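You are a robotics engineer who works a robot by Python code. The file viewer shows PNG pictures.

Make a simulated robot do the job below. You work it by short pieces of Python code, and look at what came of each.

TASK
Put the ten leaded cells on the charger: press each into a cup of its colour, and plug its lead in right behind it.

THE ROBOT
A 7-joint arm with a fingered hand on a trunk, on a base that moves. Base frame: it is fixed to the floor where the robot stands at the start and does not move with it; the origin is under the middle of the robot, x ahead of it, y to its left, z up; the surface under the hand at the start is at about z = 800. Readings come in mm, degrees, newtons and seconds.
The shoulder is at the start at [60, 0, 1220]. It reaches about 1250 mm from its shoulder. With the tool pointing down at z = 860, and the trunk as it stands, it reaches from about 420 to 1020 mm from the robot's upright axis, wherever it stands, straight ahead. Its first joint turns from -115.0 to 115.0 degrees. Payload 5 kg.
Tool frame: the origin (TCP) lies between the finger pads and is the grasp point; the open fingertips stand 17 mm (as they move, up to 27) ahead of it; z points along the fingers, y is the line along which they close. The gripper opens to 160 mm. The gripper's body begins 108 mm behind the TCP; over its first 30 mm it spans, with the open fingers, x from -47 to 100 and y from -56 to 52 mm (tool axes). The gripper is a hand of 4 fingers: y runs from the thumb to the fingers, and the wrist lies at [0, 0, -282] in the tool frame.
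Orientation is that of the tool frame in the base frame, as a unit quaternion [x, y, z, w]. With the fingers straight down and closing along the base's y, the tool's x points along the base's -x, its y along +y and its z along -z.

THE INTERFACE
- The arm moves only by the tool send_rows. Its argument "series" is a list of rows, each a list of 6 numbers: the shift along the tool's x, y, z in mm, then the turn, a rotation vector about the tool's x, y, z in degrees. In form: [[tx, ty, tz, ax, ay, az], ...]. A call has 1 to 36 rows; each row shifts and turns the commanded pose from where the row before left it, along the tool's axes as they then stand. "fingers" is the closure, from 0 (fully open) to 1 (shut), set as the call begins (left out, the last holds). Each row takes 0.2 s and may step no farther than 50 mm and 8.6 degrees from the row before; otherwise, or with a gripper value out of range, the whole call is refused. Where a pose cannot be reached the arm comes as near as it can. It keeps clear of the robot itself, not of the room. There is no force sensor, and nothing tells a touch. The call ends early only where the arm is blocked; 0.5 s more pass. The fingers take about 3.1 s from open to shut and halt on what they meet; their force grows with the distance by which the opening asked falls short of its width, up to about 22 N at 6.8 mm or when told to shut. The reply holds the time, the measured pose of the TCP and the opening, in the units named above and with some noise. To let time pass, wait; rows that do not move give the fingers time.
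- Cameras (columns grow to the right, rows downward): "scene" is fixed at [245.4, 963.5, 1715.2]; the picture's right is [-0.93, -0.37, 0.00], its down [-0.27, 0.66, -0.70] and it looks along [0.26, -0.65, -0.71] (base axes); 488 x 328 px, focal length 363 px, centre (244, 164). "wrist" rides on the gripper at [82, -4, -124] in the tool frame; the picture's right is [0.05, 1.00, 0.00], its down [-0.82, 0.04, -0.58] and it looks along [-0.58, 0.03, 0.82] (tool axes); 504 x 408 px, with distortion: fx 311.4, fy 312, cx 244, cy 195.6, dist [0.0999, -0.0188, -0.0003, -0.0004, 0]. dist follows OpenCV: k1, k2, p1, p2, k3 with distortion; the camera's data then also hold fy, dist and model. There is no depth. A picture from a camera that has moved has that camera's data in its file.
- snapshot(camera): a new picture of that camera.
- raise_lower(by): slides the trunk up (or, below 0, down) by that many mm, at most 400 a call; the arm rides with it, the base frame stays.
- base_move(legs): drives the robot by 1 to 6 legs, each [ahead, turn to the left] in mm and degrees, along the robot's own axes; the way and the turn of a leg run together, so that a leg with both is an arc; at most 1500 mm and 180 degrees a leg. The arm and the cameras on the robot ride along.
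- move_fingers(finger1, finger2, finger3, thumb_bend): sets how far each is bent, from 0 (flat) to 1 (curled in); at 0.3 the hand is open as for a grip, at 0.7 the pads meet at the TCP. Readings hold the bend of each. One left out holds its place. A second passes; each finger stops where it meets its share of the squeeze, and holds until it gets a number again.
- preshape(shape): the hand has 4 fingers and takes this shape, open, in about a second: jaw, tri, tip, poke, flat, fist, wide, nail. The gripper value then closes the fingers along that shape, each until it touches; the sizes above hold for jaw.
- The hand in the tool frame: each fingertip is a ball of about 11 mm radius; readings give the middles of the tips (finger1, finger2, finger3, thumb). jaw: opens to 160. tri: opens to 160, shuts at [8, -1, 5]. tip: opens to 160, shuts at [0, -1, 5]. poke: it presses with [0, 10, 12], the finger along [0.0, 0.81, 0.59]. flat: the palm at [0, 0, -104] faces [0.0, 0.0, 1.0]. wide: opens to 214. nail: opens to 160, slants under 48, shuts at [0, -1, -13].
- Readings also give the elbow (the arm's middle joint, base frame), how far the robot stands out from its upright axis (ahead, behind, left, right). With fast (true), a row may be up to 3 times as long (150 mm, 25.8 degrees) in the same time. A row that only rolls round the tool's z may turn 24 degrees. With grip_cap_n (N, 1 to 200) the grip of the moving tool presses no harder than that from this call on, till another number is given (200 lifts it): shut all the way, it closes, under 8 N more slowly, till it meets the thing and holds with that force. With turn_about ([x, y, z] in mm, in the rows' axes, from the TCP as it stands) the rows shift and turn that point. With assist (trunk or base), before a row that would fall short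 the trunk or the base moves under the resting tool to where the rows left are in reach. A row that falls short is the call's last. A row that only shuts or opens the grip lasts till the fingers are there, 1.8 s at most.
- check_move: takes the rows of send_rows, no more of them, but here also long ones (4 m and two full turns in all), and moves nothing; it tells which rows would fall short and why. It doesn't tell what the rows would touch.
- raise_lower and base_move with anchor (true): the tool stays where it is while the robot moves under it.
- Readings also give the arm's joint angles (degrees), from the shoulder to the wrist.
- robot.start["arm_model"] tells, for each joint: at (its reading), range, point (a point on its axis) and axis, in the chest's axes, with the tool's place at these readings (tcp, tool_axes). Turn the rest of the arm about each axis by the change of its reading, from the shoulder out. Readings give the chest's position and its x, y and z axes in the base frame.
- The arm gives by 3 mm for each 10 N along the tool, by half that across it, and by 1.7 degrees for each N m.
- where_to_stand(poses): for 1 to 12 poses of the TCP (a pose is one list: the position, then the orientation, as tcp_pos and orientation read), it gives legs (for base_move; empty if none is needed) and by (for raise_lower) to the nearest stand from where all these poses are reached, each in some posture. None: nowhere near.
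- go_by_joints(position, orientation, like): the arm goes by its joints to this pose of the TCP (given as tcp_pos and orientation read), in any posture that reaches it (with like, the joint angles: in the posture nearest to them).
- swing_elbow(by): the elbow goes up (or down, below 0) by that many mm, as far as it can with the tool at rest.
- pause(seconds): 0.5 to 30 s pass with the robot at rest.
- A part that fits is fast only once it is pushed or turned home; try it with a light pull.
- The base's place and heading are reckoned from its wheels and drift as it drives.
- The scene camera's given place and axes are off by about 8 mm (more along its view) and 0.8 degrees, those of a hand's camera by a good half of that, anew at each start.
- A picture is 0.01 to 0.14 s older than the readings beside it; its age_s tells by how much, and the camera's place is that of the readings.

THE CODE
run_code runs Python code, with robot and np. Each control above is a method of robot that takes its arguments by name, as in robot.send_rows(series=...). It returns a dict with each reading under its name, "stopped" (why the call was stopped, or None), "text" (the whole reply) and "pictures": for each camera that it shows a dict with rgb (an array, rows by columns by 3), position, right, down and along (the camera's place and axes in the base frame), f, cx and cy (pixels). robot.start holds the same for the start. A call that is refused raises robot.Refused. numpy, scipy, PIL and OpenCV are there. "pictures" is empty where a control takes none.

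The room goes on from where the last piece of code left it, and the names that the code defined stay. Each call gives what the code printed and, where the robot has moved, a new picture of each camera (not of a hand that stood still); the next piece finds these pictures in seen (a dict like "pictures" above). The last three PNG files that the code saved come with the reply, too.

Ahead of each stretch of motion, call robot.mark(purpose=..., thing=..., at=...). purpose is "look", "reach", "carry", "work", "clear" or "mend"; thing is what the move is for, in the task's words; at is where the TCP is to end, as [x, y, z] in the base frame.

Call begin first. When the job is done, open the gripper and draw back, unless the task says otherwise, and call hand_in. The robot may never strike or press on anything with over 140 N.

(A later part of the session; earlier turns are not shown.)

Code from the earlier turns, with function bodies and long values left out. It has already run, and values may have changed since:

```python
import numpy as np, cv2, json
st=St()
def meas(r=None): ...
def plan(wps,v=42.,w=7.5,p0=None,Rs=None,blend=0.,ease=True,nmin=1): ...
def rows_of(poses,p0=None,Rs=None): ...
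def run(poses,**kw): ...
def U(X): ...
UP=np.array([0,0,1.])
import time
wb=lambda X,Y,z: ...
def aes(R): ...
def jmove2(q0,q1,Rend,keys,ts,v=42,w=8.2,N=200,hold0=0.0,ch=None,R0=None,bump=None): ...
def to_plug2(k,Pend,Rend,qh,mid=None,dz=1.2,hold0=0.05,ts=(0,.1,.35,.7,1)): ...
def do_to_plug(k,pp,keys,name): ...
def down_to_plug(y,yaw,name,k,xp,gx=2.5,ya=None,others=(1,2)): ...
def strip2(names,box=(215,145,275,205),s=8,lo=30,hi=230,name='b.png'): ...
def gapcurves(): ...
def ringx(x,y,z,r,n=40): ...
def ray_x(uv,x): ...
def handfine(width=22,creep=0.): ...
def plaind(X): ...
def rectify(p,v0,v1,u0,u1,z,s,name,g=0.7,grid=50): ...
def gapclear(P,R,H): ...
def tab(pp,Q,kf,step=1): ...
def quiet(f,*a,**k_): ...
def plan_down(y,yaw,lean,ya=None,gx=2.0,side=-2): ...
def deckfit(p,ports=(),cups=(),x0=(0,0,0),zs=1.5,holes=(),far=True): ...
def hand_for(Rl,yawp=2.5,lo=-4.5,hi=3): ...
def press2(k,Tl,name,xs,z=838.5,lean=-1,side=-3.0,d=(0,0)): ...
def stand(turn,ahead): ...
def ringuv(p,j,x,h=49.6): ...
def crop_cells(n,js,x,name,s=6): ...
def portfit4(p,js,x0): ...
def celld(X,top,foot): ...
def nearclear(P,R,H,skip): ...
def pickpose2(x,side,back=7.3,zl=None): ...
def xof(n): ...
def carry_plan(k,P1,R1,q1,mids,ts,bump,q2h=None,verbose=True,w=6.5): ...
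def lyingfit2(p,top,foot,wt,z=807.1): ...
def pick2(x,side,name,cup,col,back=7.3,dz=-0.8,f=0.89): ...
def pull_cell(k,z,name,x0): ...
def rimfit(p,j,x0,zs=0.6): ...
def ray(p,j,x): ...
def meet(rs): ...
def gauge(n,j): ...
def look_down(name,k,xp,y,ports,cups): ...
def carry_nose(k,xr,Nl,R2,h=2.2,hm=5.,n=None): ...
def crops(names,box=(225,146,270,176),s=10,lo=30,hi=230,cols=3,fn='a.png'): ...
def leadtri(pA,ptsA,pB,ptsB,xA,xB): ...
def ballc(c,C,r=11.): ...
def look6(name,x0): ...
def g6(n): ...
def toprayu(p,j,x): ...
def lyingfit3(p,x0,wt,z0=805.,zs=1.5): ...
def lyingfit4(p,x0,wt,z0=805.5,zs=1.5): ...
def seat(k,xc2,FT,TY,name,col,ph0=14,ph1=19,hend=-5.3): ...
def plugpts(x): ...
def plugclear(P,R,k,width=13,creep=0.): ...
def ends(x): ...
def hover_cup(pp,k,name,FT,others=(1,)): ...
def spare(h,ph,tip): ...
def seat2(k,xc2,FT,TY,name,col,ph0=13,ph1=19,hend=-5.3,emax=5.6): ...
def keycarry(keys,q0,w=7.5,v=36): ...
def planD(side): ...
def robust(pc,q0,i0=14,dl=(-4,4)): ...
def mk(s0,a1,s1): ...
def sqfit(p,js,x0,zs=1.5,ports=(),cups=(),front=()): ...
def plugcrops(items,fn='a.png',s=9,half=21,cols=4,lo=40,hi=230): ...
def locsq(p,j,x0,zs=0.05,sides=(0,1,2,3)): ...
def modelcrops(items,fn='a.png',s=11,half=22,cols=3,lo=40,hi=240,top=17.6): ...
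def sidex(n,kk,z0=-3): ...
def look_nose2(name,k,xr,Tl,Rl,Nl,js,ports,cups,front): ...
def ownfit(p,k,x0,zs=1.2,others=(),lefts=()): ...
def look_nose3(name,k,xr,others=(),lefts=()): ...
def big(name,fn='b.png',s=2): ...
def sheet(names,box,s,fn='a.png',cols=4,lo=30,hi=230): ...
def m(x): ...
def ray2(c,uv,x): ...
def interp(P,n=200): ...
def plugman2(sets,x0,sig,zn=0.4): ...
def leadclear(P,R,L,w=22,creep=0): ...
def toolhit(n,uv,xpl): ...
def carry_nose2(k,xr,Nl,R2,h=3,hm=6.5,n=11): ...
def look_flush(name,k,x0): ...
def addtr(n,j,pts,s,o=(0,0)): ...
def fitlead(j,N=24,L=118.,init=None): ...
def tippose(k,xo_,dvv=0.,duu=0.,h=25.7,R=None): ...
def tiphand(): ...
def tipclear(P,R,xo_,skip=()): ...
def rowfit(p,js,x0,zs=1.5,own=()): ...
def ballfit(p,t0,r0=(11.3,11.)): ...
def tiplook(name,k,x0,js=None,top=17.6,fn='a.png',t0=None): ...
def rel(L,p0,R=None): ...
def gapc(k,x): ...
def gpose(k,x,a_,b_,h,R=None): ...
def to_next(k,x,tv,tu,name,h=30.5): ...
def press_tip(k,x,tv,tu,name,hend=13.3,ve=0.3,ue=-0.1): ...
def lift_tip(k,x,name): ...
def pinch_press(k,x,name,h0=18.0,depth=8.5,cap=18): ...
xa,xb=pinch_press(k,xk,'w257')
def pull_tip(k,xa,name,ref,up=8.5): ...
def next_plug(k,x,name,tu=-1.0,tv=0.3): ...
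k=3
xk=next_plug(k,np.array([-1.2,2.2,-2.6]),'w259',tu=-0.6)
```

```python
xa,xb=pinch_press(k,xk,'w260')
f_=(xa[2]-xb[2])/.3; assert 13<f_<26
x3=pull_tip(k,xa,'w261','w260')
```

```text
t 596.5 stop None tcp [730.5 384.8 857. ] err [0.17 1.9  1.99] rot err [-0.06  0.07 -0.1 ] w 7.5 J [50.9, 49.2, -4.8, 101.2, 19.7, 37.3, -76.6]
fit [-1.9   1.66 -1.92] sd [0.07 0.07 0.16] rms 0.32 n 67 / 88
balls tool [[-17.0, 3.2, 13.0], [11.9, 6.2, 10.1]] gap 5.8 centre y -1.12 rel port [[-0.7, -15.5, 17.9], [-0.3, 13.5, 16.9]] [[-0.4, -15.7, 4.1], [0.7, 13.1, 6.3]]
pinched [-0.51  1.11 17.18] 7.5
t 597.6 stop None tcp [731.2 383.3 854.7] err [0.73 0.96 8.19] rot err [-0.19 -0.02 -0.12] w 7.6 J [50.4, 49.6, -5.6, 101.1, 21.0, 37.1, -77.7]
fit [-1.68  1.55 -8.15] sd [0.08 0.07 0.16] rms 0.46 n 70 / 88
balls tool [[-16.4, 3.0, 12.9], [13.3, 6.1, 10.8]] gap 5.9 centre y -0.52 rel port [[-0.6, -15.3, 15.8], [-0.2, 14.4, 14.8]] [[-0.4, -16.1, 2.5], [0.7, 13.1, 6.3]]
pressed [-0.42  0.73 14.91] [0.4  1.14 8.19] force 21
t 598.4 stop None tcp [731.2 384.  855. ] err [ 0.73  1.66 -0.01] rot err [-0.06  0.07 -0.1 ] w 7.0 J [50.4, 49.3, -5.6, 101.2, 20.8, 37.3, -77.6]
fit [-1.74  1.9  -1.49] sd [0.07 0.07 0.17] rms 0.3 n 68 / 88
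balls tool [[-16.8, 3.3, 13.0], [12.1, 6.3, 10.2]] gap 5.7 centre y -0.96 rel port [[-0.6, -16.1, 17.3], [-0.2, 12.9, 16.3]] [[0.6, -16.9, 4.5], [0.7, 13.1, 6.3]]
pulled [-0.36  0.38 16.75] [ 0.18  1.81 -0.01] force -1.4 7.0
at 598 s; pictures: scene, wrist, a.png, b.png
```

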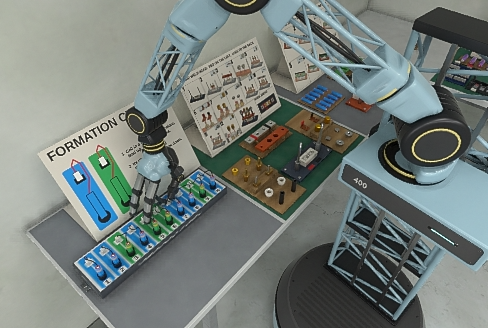

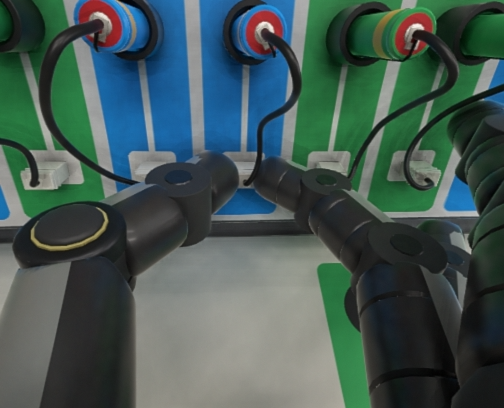

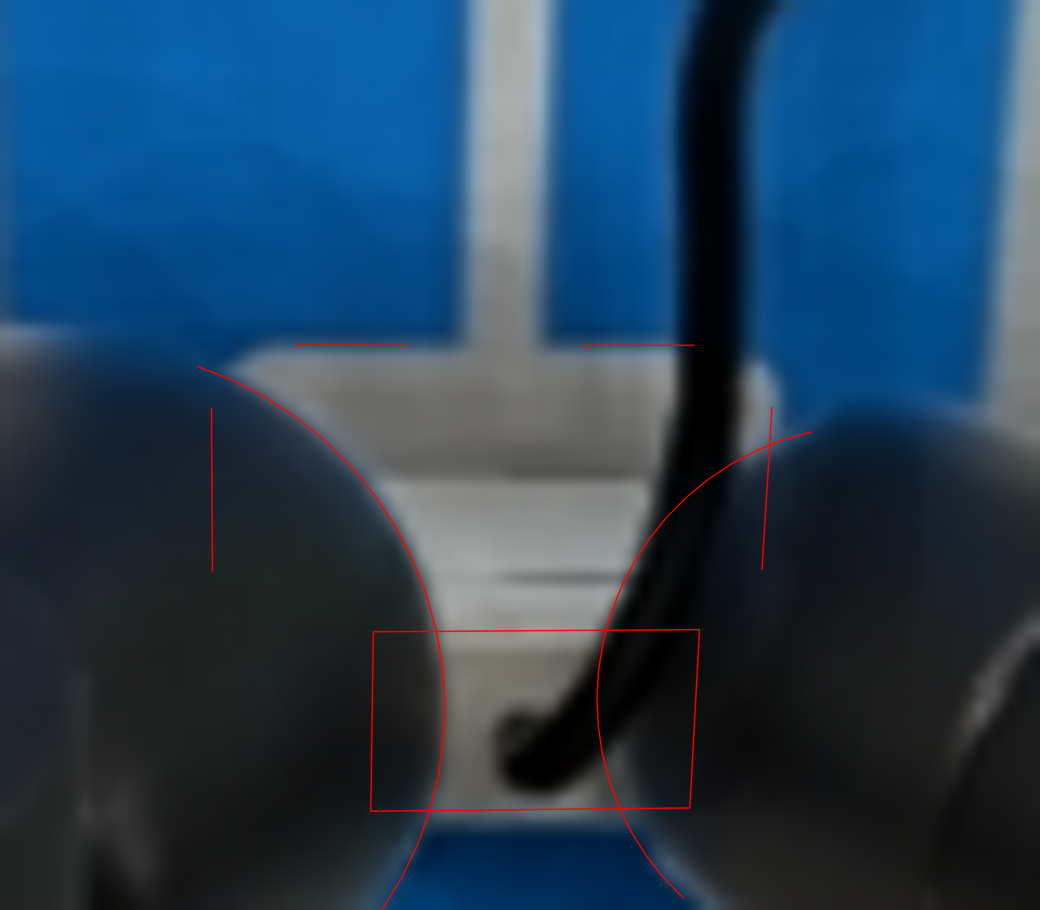

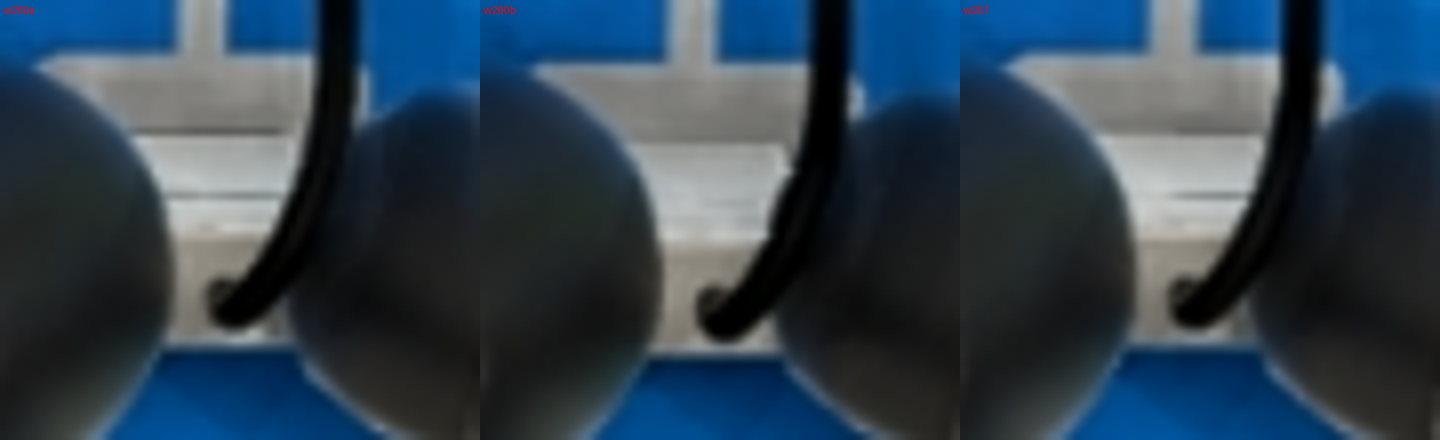

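```python
p1=st.p.copy(); run(rel([(0,0,1.1)],p1)); time.sleep(0.3)
x4=tiplook('w262',k,x3+[0,0,1],t0=[(0,-17.3,3.6),(0,14,6.2)]); print('pulled',gapc(k,x4),U(meas()[0])-U(st.p),st.last['width'])
sheet(['w260b','w261','w262'],(217,145,277,200),8,fn='b.png',cols=3,lo=20,hi=200)
```

```text
t 598.8 stop None tcp [731.3 384.1 855.2] err [ 0.83  1.76 -0.91] rot err [-0.04  0.18 -0.1 ] w 6.8 J [50.4, 49.3, -5.7, 101.2, 20.8, 37.4, -77.5]
fit [-1.67  1.97 -0.69] sd [0.07 0.07 0.16] rms 0.27 n 67 / 88
balls tool [[-16.9, 3.3, 13.0], [12.1, 6.4, 10.1]] gap 5.8 centre y -0.98 rel port [[-0.6, -16.3, 17.6], [-0.3, 12.8, 16.6]] [[0.6, -16.9, 4.5], [0.7, 13.1, 6.3]]
pulled [-0.43  0.31 17.05] [ 0.24  1.93 -0.91] 6.8
at 599 s; pictures: scene, wrist, a.png, b.png
```

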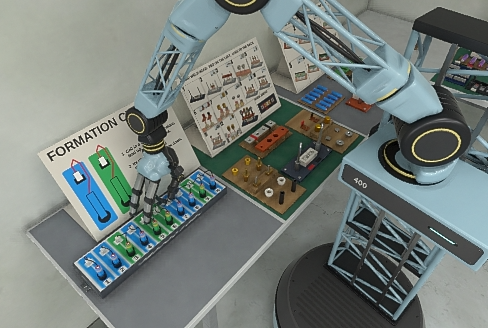

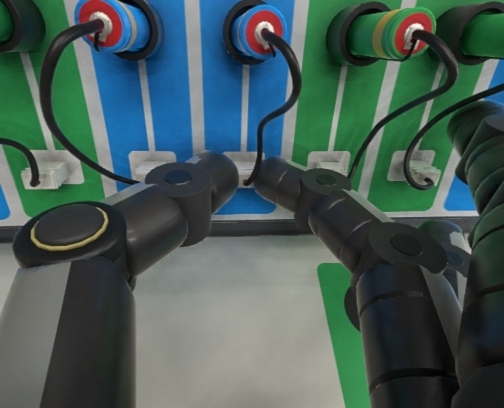

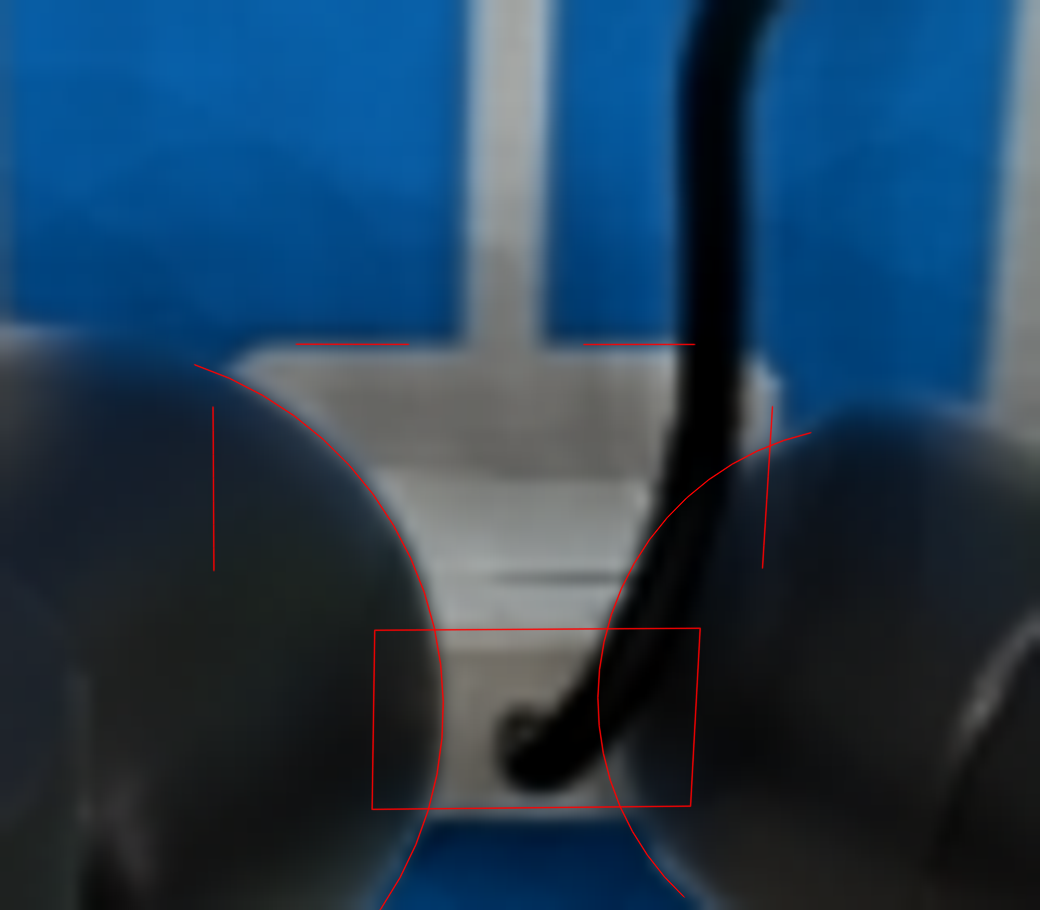

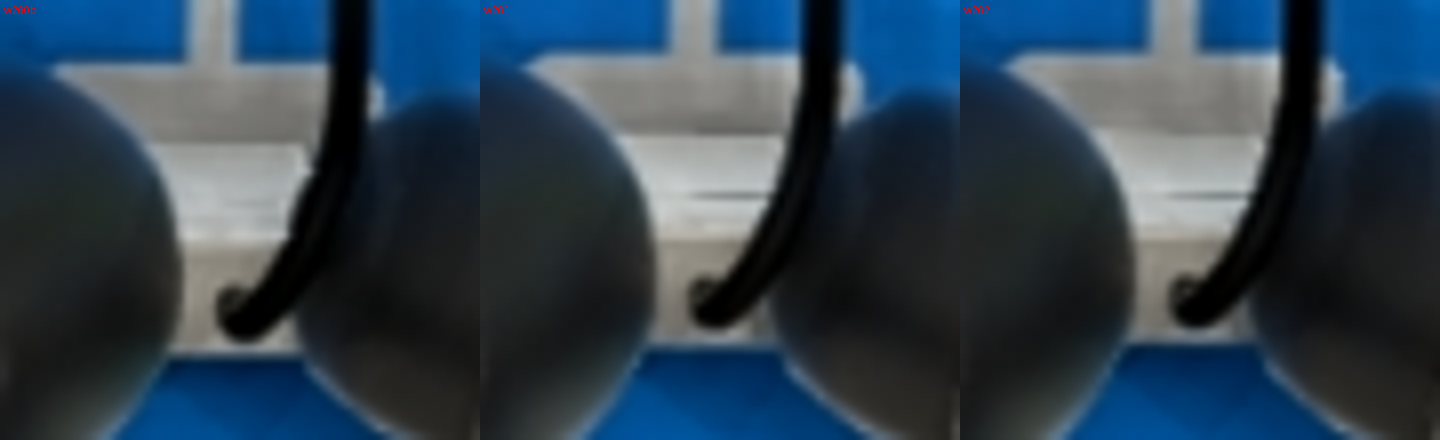

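```python
k=4
xk=next_plug(k,np.array([-1.9,2.1,-2.6]),'w263',tu=-1.0)
modelcrops([('w263',j,xk,0) for j in (k-2,k-1,k+1,k+2)],'b.png',cols=4,s=7,half=26,lo=20,hi=230)
```

```text
t 600.8 stop None tcp [731.8 385.8 858.2] err [1.33 3.46 2.69] rot err [-0.06  0.07 -0.1 ] w 17.1 J [50.3, 49.3, -5.7, 101.2, 20.8, 37.4, -77.5]
t 604.0 stop None tcp [744.8 426.2 858. ] err [-0.06  1.41  2.25] rot err [-0.06  0.07 -0.1 ] w 18.0 J [47.4, 50.7, -5.5, 97.4, 20.5, 39.2, -73.6]
fit [-1.74  2.72 -3.01] sd [0.07 0.05 0.15] rms 0.3 n 79 / 88
balls tool [[-21.8, 2.9, 12.9], [19.8, 6.0, 10.8]] gap 18.0 centre y 0.01 rel port [[-0.1, -23.2, 19.6], [0.6, 18.6, 19.5]] [[0.1, -20.3, 4.4], [0.0, 19.6, 6.2]]
gap centre rel port [ 0.14 -1.62 19.01] [[30.2, 124.4, -15.3], [0.0, 19.6, 6.2], [-29.6, 122.9, -12.7], [0.1, -20.3, 4.4]]
at 604 s; pictures: scene, wrist, a.png, b.png
```

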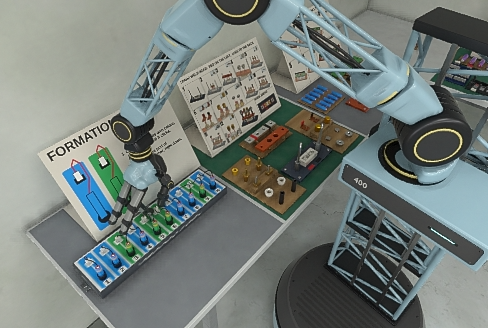

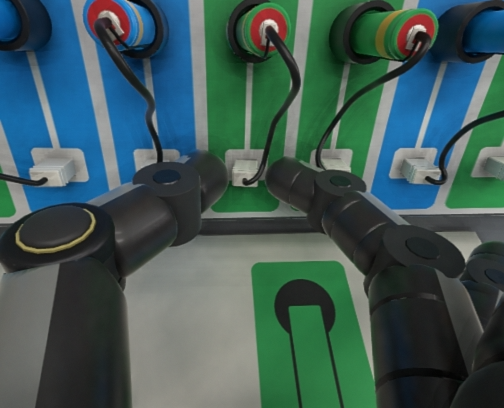

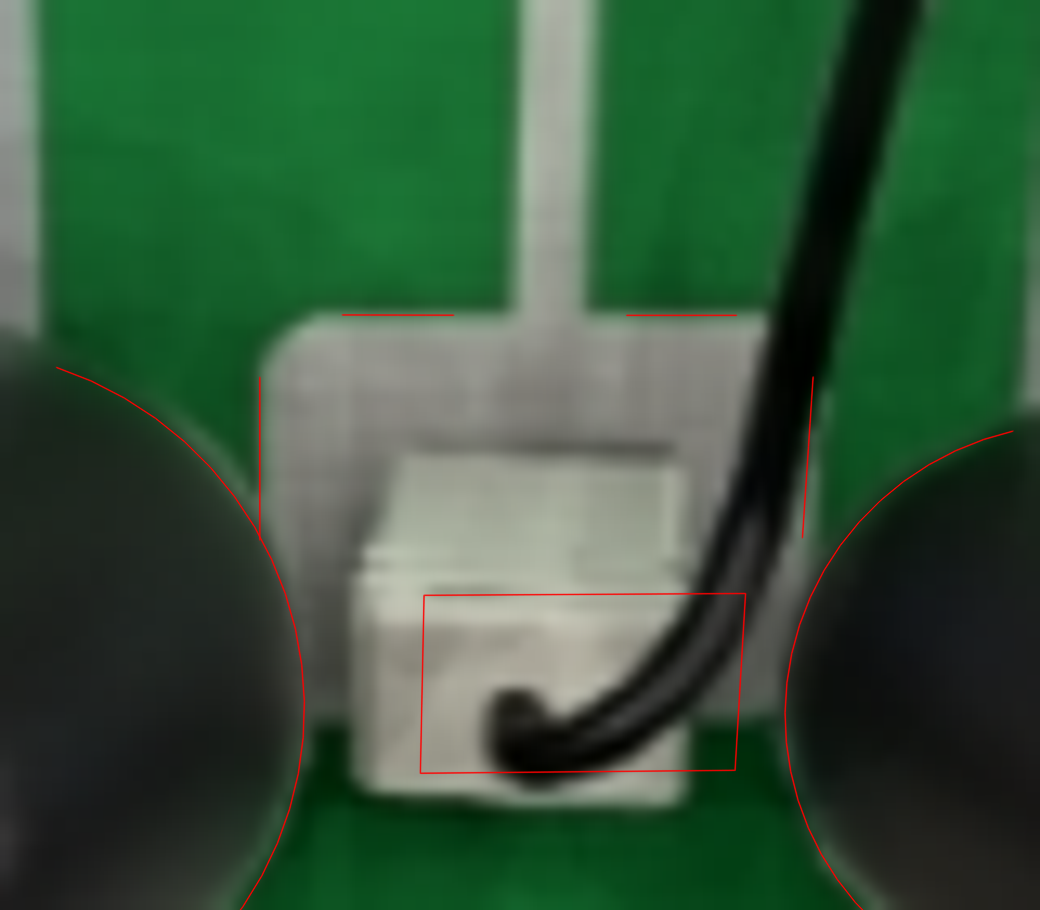

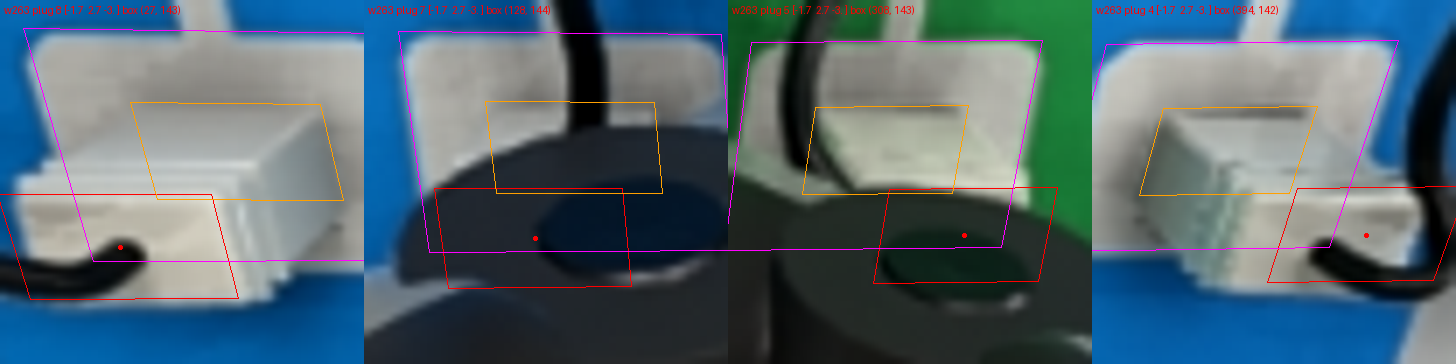

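```python
xa,xb=pinch_press(k,xk,'w264')
f_=(xk[2]-xb[2])/.3; print(f_); assert 12<f_<26
x3=pull_tip(k,xk,'w265','w264',up=9.0)
```

```text
t 605.3 stop None tcp [745.7 427.7 856. ] err [0.25 0.98 1.26] rot err [-0.17  0.09 -0.11] w 6.5 J [47.2, 50.9, -5.5, 97.2, 20.5, 39.2, -73.4]
fit [-1.46  2.34 -2.49] sd [0.07 0.06 0.16] rms 0.34 n 66 / 88
balls tool [[-17.1, 3.4, 13.0], [12.0, 6.1, 10.2]] gap 5.9 centre y -1.14 rel port [[-0.4, -16.0, 17.9], [0.0, 13.2, 17.3]] [[-0.3, -17.0, 3.6], [0.1, 13.0, 5.4]]
pinched [-0.18  0.78 17.48] 6.5
t 607.2 stop None tcp [745.9 428.6 855.3] err [0.44 2.19 9.06] rot err [-0.06  0.07 -0.1 ] w 6.9 J [47.3, 51.3, -5.4, 97.1, 20.4, 39.0, -73.4]
fit [-1.34  1.97 -8.61] sd [0.07 0.06 0.14] rms 0.23 n 65 / 88
balls tool [[-16.5, 3.1, 13.0], [12.7, 6.0, 10.5]] gap 5.8 centre y -0.63 rel port [[-0.4, -15.3, 15.9], [0.0, 14.0, 15.0]] [[-0.1, -16.2, 3.2], [0.1, 13.0, 5.4]]
pressed [-0.2   0.86 15.1 ] [-0.26  2.22  9.06] force 20
18.653095604219466
t 608.8 stop None tcp [745.8 428.3 856.6] err [0.34 1.89 1.36] rot err [-0.06  0.07 -0.1 ] w 6.2 J [47.3, 50.9, -5.4, 97.3, 20.3, 39.2, -73.3]
fit [-1.37  1.99 -2.03] sd [0.07 0.06 0.16] rms 0.28 n 65 / 88
balls tool [[-17.0, 3.4, 13.0], [12.0, 6.2, 10.1]] gap 5.9 centre y -1.09 rel port [[-0.4, -15.8, 17.9], [-0.0, 13.3, 17.2]] [[-0.1, -16.3, 4.1], [0.1, 13.0, 5.4]]
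pulled [-0.16  0.85 17.51] [-0.26  1.9   1.36] force -3.3 6.2
at 609 s; pictures: scene, wrist, a.png, b.png
```

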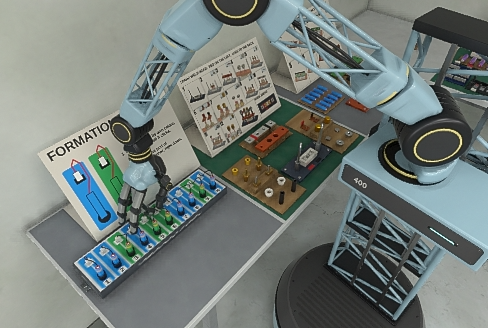

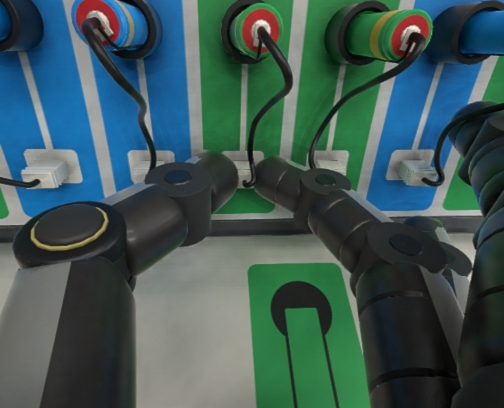

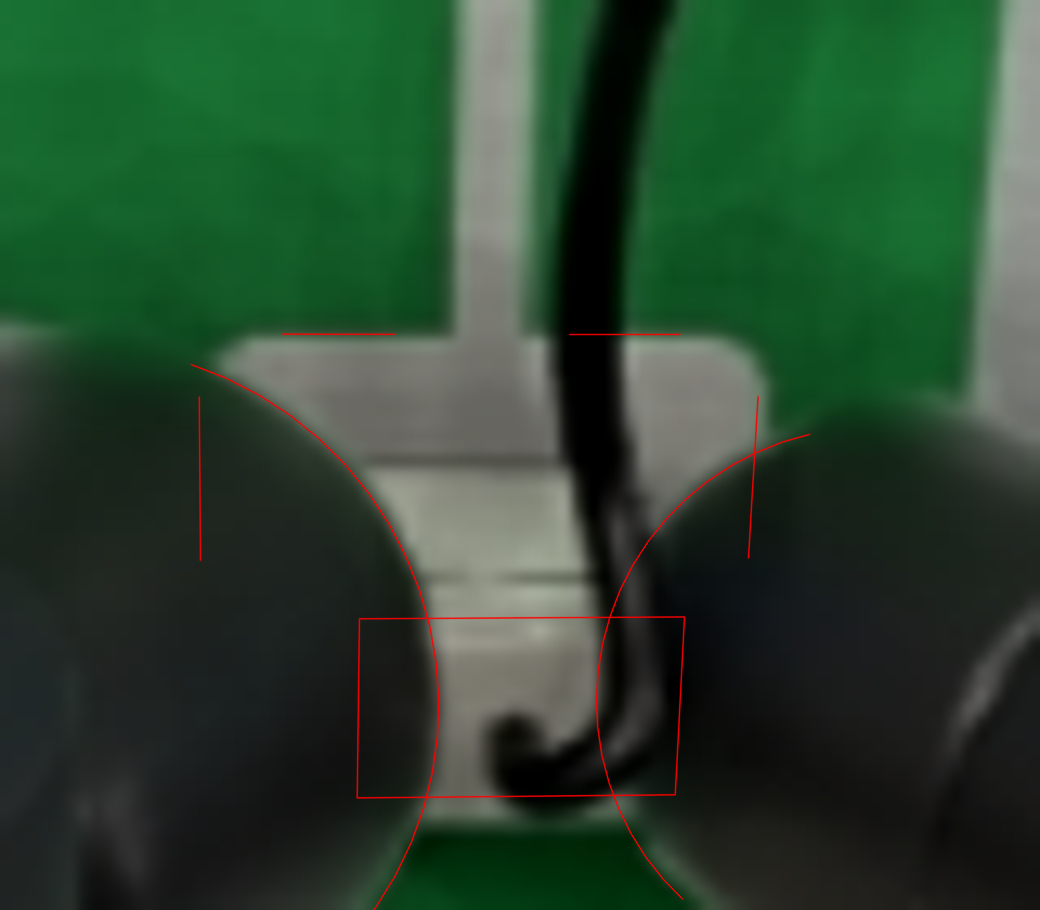

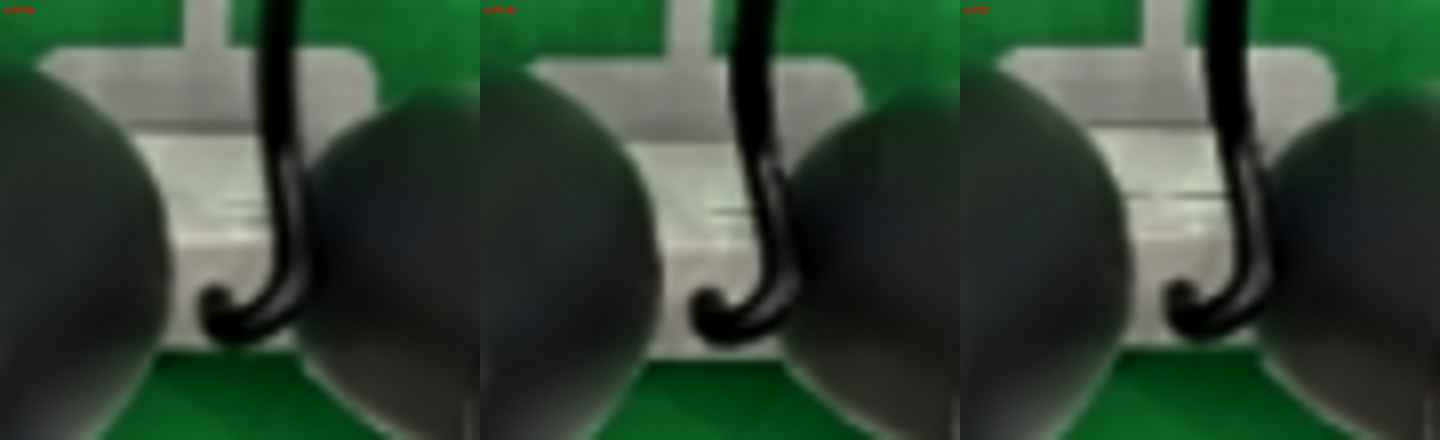

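```python
def pull_more(k,x3,name,names,d=1.1):
    m0=meas()[0][2]; g0=gapc(k,x3)
    run(rel([(0,0,d)],st.p.copy())); time.sleep(0.3)
    x4=tiplook(name,k,x3+[0,0,1],t0=[(0,-17.3,3.6),(0,14,6.2)]); print('asked',d,'rose by picture %.2f, by readings %.2f'%(gapc(k,x4)[2]-g0[2],meas()[0][2]-m0),gapc(k,x4),st.last['width'])
    sheet(names+[name],(217,145,277,200),8,fn='b.png',cols=3,lo=20,hi=200); return x4
x4=pull_more(k,x3,'w266',['w264b','w265'])
```

```text
t 609.5 stop None tcp [746.  428.4 859.2] err [0.54 1.99 2.86] rot err [-0.17  0.09 -0.22] w 6.2 J [47.2, 50.8, -5.5, 97.2, 20.2, 39.3, -73.1]
fit [-1.38  1.61 -2.  ] sd [0.07 0.06 0.15] rms 0.21 n 69 / 88
balls tool [[-17.0, 3.4, 13.0], [12.1, 6.1, 10.2]] gap 6.0 centre y -1.07 rel port [[-0.4, -15.5, 19.0], [0.0, 13.8, 18.4]] [[-0.1, -16.3, 4.1], [0.1, 13.0, 5.4]]
asked 1.1 rose by picture 1.08, by readings 2.60 [-0.16  1.22 18.59] 6.2
at 609 s; pictures: scene, wrist, a.png, b.png
```

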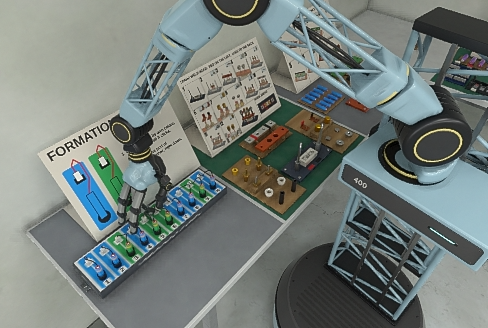

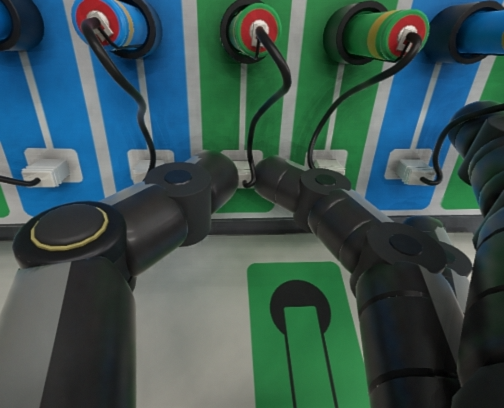

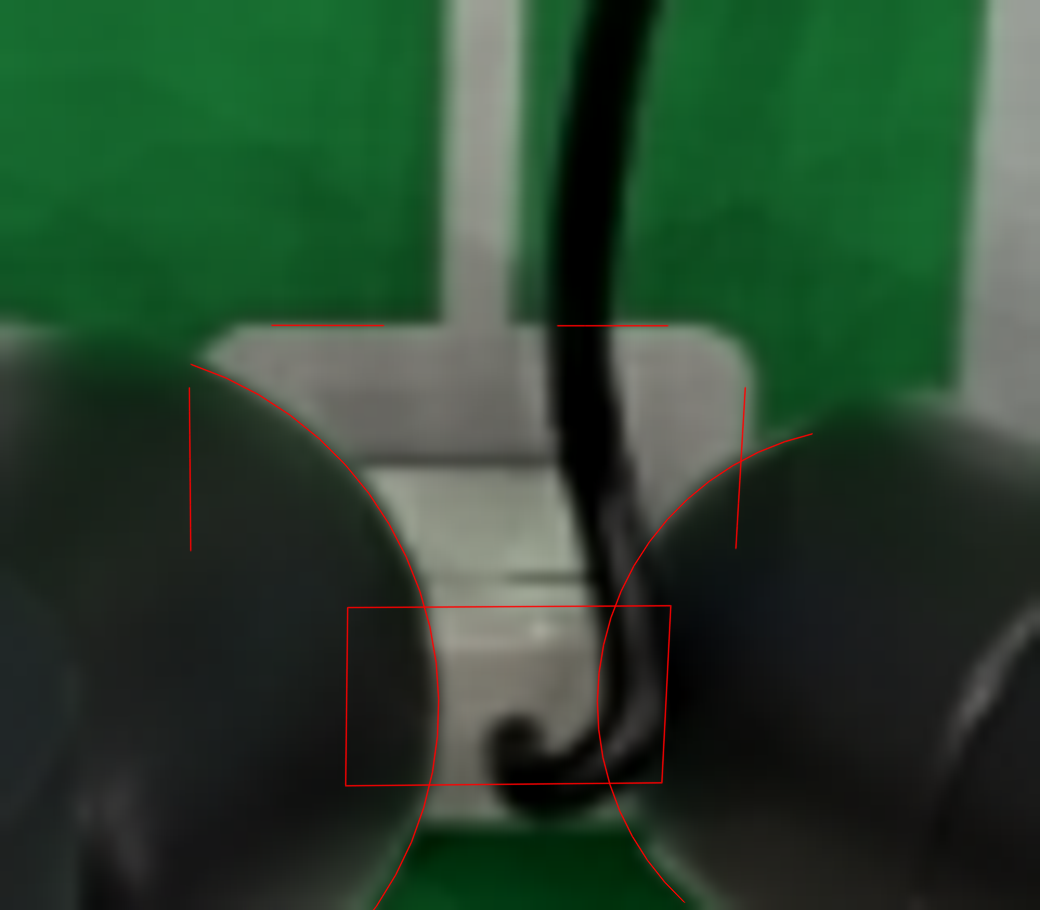

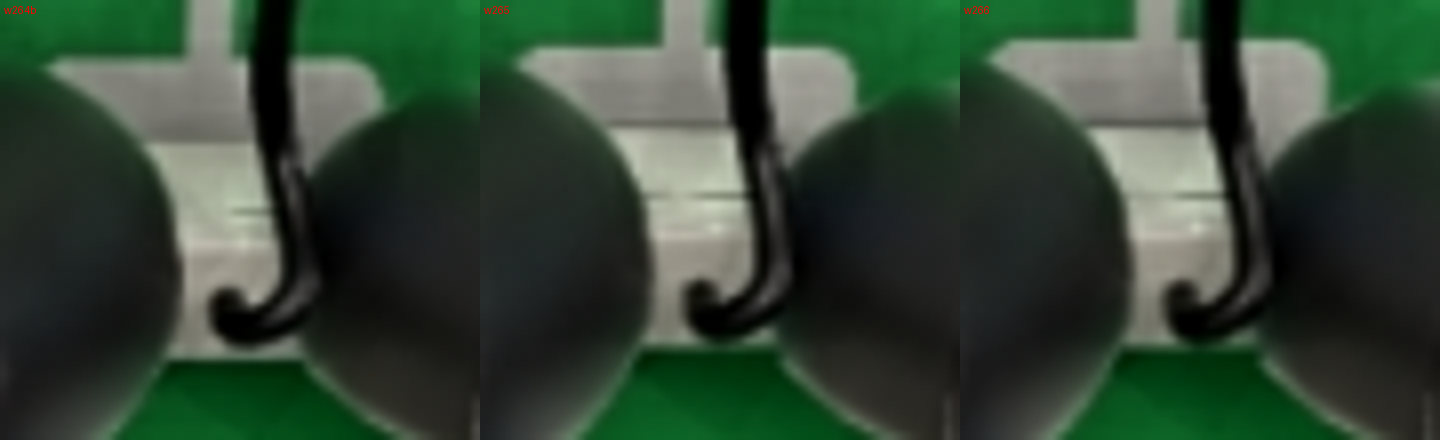

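```python
robot.mark(purpose='work',thing='lift the plug in port 6 clear and press it home again',at=[float(v) for v in st.p-UP*10])
p1=st.p.copy()
run(rel([(-0.2,-0.4,1.5),(-0.4,-0.6,2.8),(-0.5,-0.6,1.5),(-0.7,-0.6,-1.5),(-0.7,-0.6,-4.5),(-0.7,-0.6,-7.5),(-0.7,-0.6,-10.4)],p1)); time.sleep(0.3)
xb=tiplook('w267',k,xb,t0=[(0,-17.3,3.3),(0,14,6.0)]); print('pressed',gapc(k,xb),U(meas()[0])-U(st.p),'force %.0f'%((x4[2]-xb[2])/.3))
sheet(['w264b','w266','w267'],(217,145,277,200),8,fn='b.png',cols=3,lo=20,hi=200)
```

```text
t 611.0 stop None tcp [745.5 427.6 853.9] err [0.89 1.54 7.96] rot err [-0.28  0.11 -0.23] w 6.5 J [47.5, 51.1, -5.2, 97.2, 20.3, 38.8, -73.4]
fit [-1.9   1.88 -9.24] sd [0.07 0.06 0.15] rms 0.22 n 65 / 88
balls tool [[-16.4, 3.2, 12.9], [12.6, 6.2, 10.4]] gap 5.8 centre y -0.61 rel port [[-0.5, -15.7, 16.1], [-0.1, 13.4, 15.2]] [[0.1, -15.9, 3.2], [0.1, 13.0, 5.4]]
pressed [-0.33  0.36 15.43] [0.37 1.74 7.96] force 24
at 611 s; pictures: scene, wrist, a.png, b.png
```

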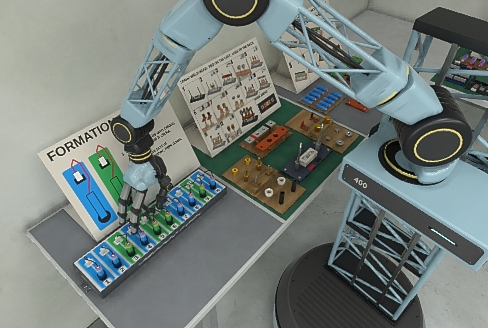

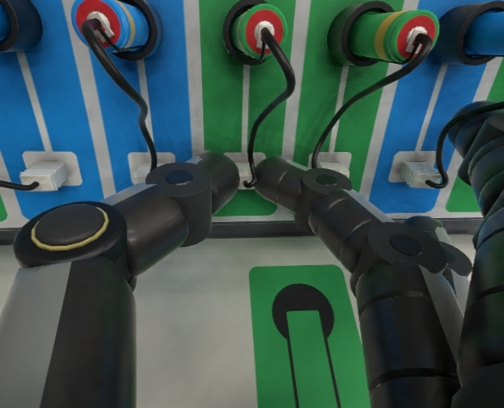

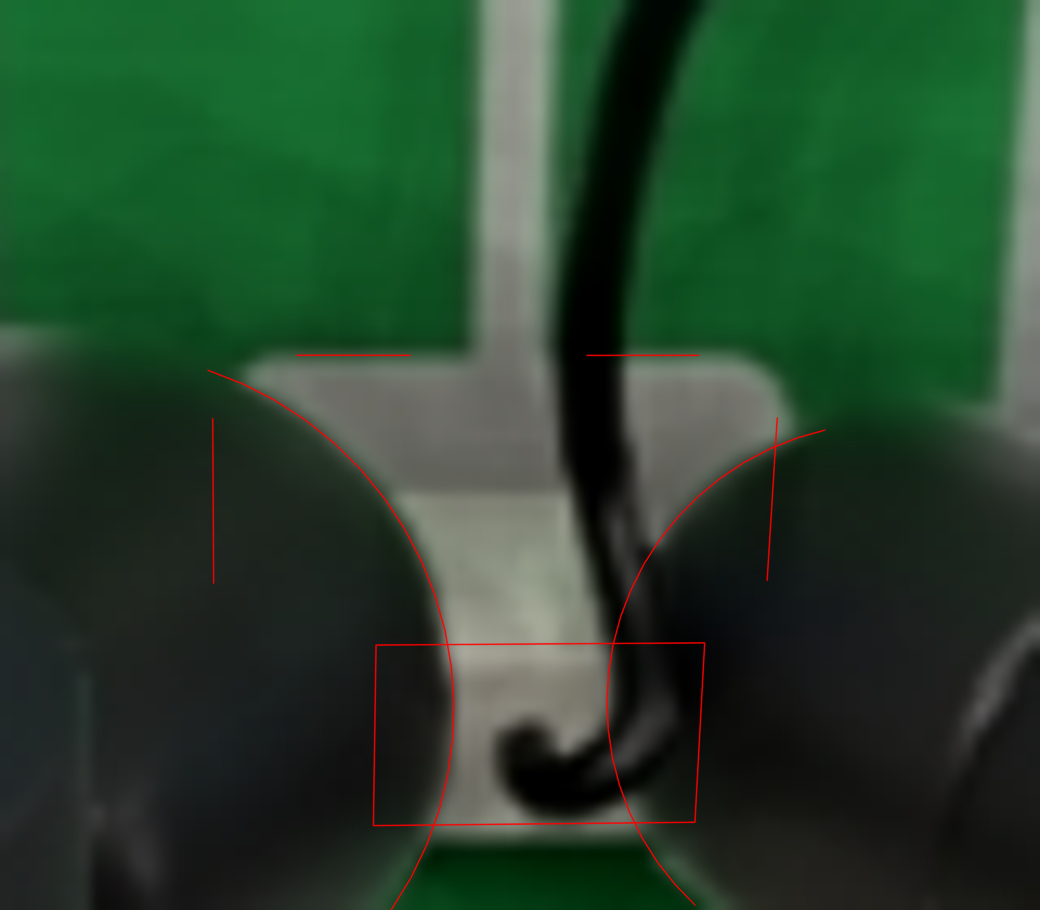

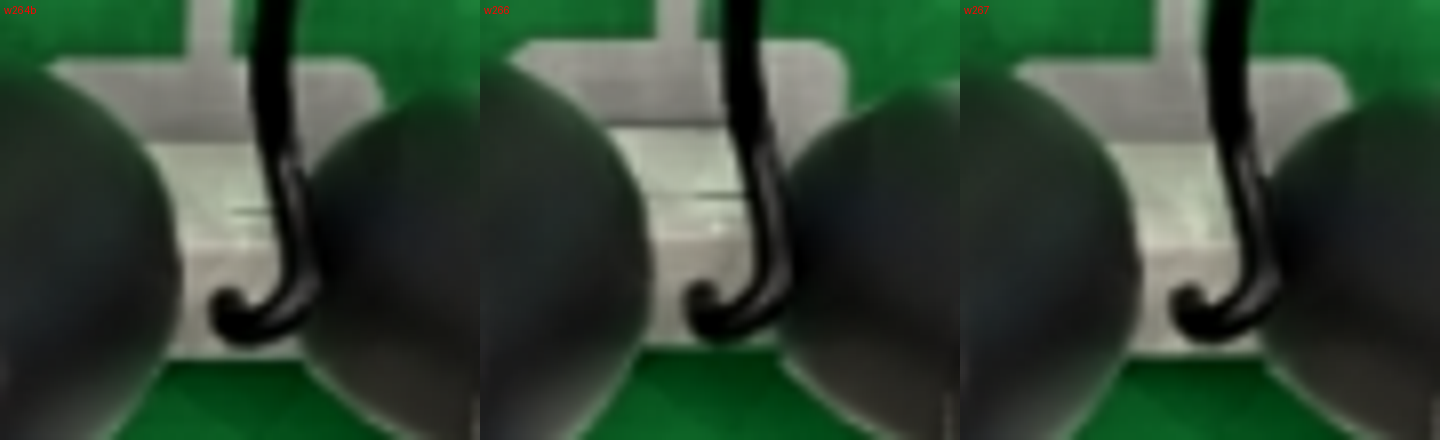

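```python
x3=pull_tip(k,x4,'w268','w264',up=8.5)
x5=pull_more(k,x3,'w269',['w267','w268'],d=1.2)
```

```text
t 611.9 stop None tcp [746.9 427.3 857.5] err [2.29 1.24 3.06] rot err [-0.17  0.09 -0.22] w 6.1 J [47.5, 50.9, -5.2, 97.3, 20.1, 39.1, -73.2]
fit [-2.01  1.81 -2.21] sd [0.07 0.06 0.15] rms 0.23 n 65 / 88
balls tool [[-16.8, 3.4, 13.0], [12.6, 6.1, 10.4]] gap 6.1 centre y -0.79 rel port [[-0.4, -16.0, 17.3], [-0.0, 13.5, 16.7]] [[-0.1, -15.8, 4.2], [0.1, 13.0, 5.4]]
pulled [-0.22  0.42 16.89] [1.8  1.89 3.06] force 0.7 6.1
t 612.3 stop None tcp [744.2 428.1 857. ] err [-0.41  2.04  1.36] rot err [-0.17  0.09 -0.22] w 6.1 J [47.5, 50.8, -5.2, 97.4, 20.1, 39.1, -73.2]
fit [-1.66  2.11 -1.77] sd [0.07 0.06 0.15] rms 0.23 n 66 / 88
balls tool [[-16.8, 3.5, 13.0], [12.7, 6.3, 10.5]] gap 6.1 centre y -0.82 rel port [[-0.8, -16.4, 18.0], [-0.4, 13.3, 17.3]] [[-0.1, -15.8, 4.2], [-0.3, 12.9, 6.8]]
asked 1.2 rose by picture 0.76, by readings -0.50 [-0.57  0.12 17.65] 6.1
at 612 s; pictures: scene, wrist, a.png, b.png
```

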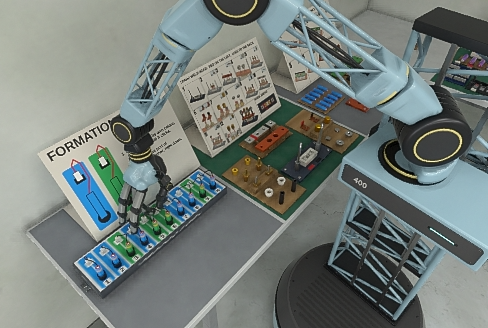

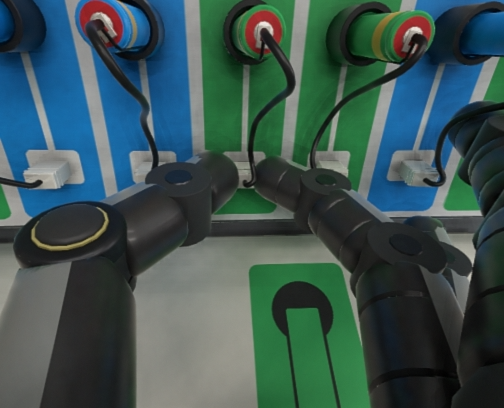

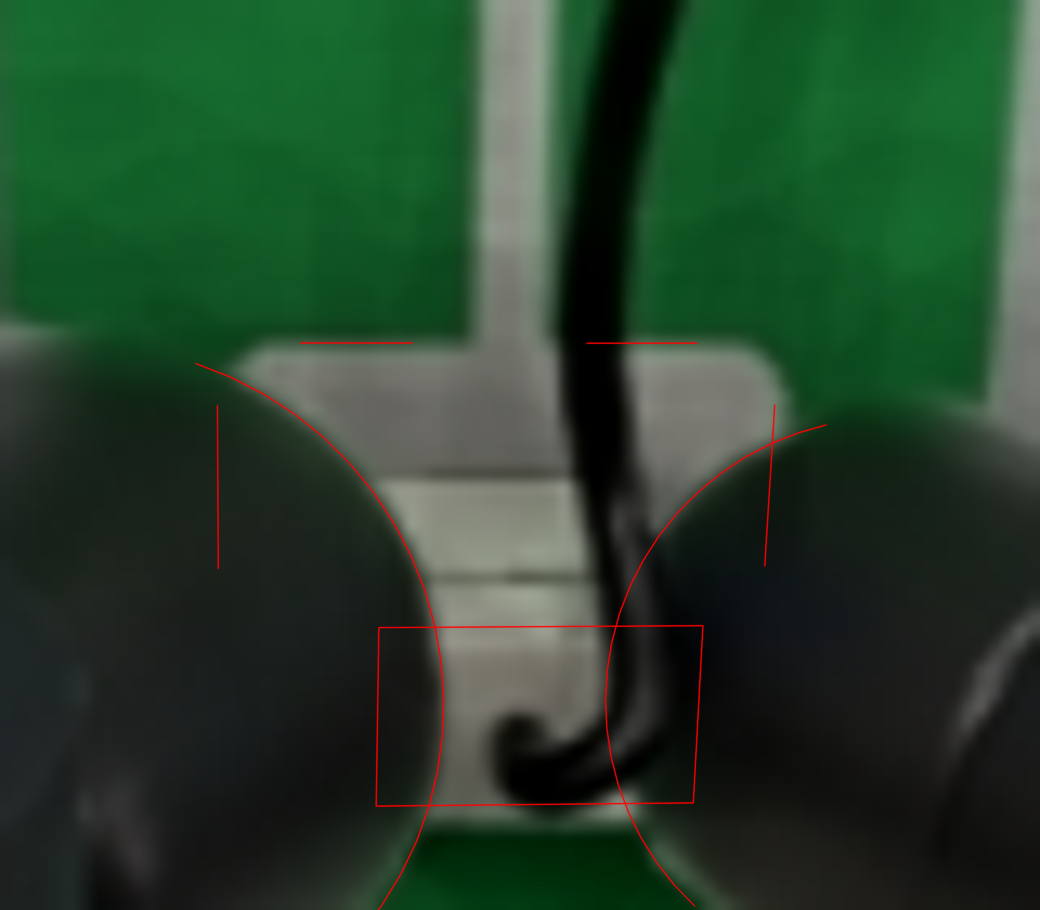

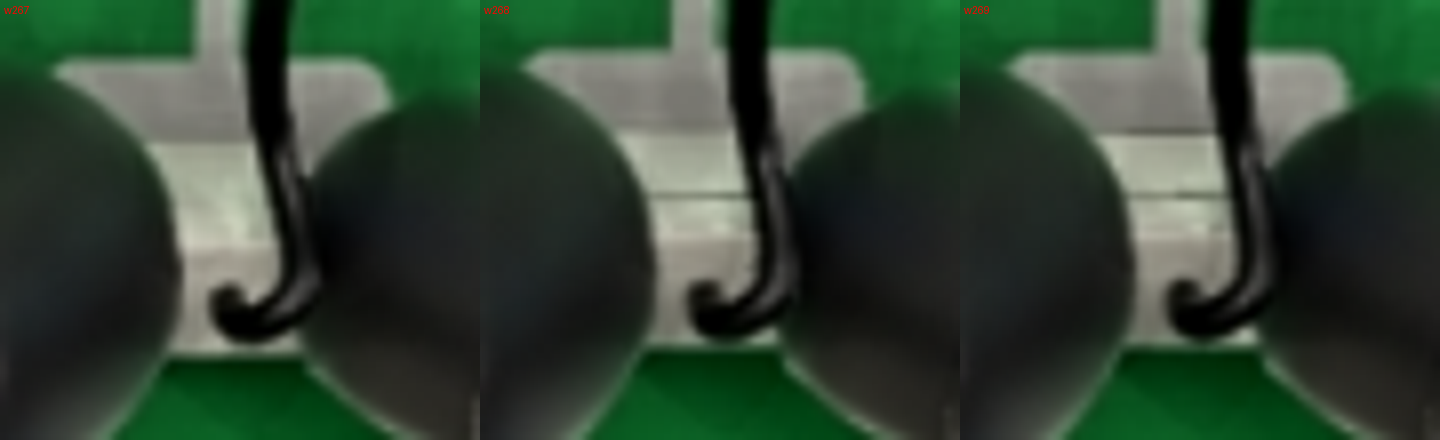

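```python
x6=pull_more(k,x5,'w270',['w268','w269'],d=1.5); print(x6,U(meas()[0])-U(st.p))
```

```text
t 612.9 stop None tcp [745.2 428.  857.2] err [0.59 1.94 0.06] rot err [-0.17  0.09 -0.22] w 6.1 J [47.4, 50.7, -5.3, 97.3, 20.1, 39.2, -73.1]
fit [-2.01  1.99 -1.28] sd [0.07 0.06 0.17] rms 0.34 n 69 / 88
balls tool [[-16.8, 3.4, 13.0], [12.7, 6.3, 10.5]] gap 6.1 centre y -0.84 rel port [[-0.4, -16.3, 19.1], [-0.1, 13.4, 18.3]] [[-0.1, -15.8, 4.2], [-0.3, 12.9, 6.8]]
asked 1.5 rose by picture 1.02, by readings 0.20 [-0.23  0.24 18.67] 6.1
[-2.01  1.99 -1.28] [-0.04  2.03  0.06]
at 613 s; pictures: scene, wrist, a.png, b.png
```

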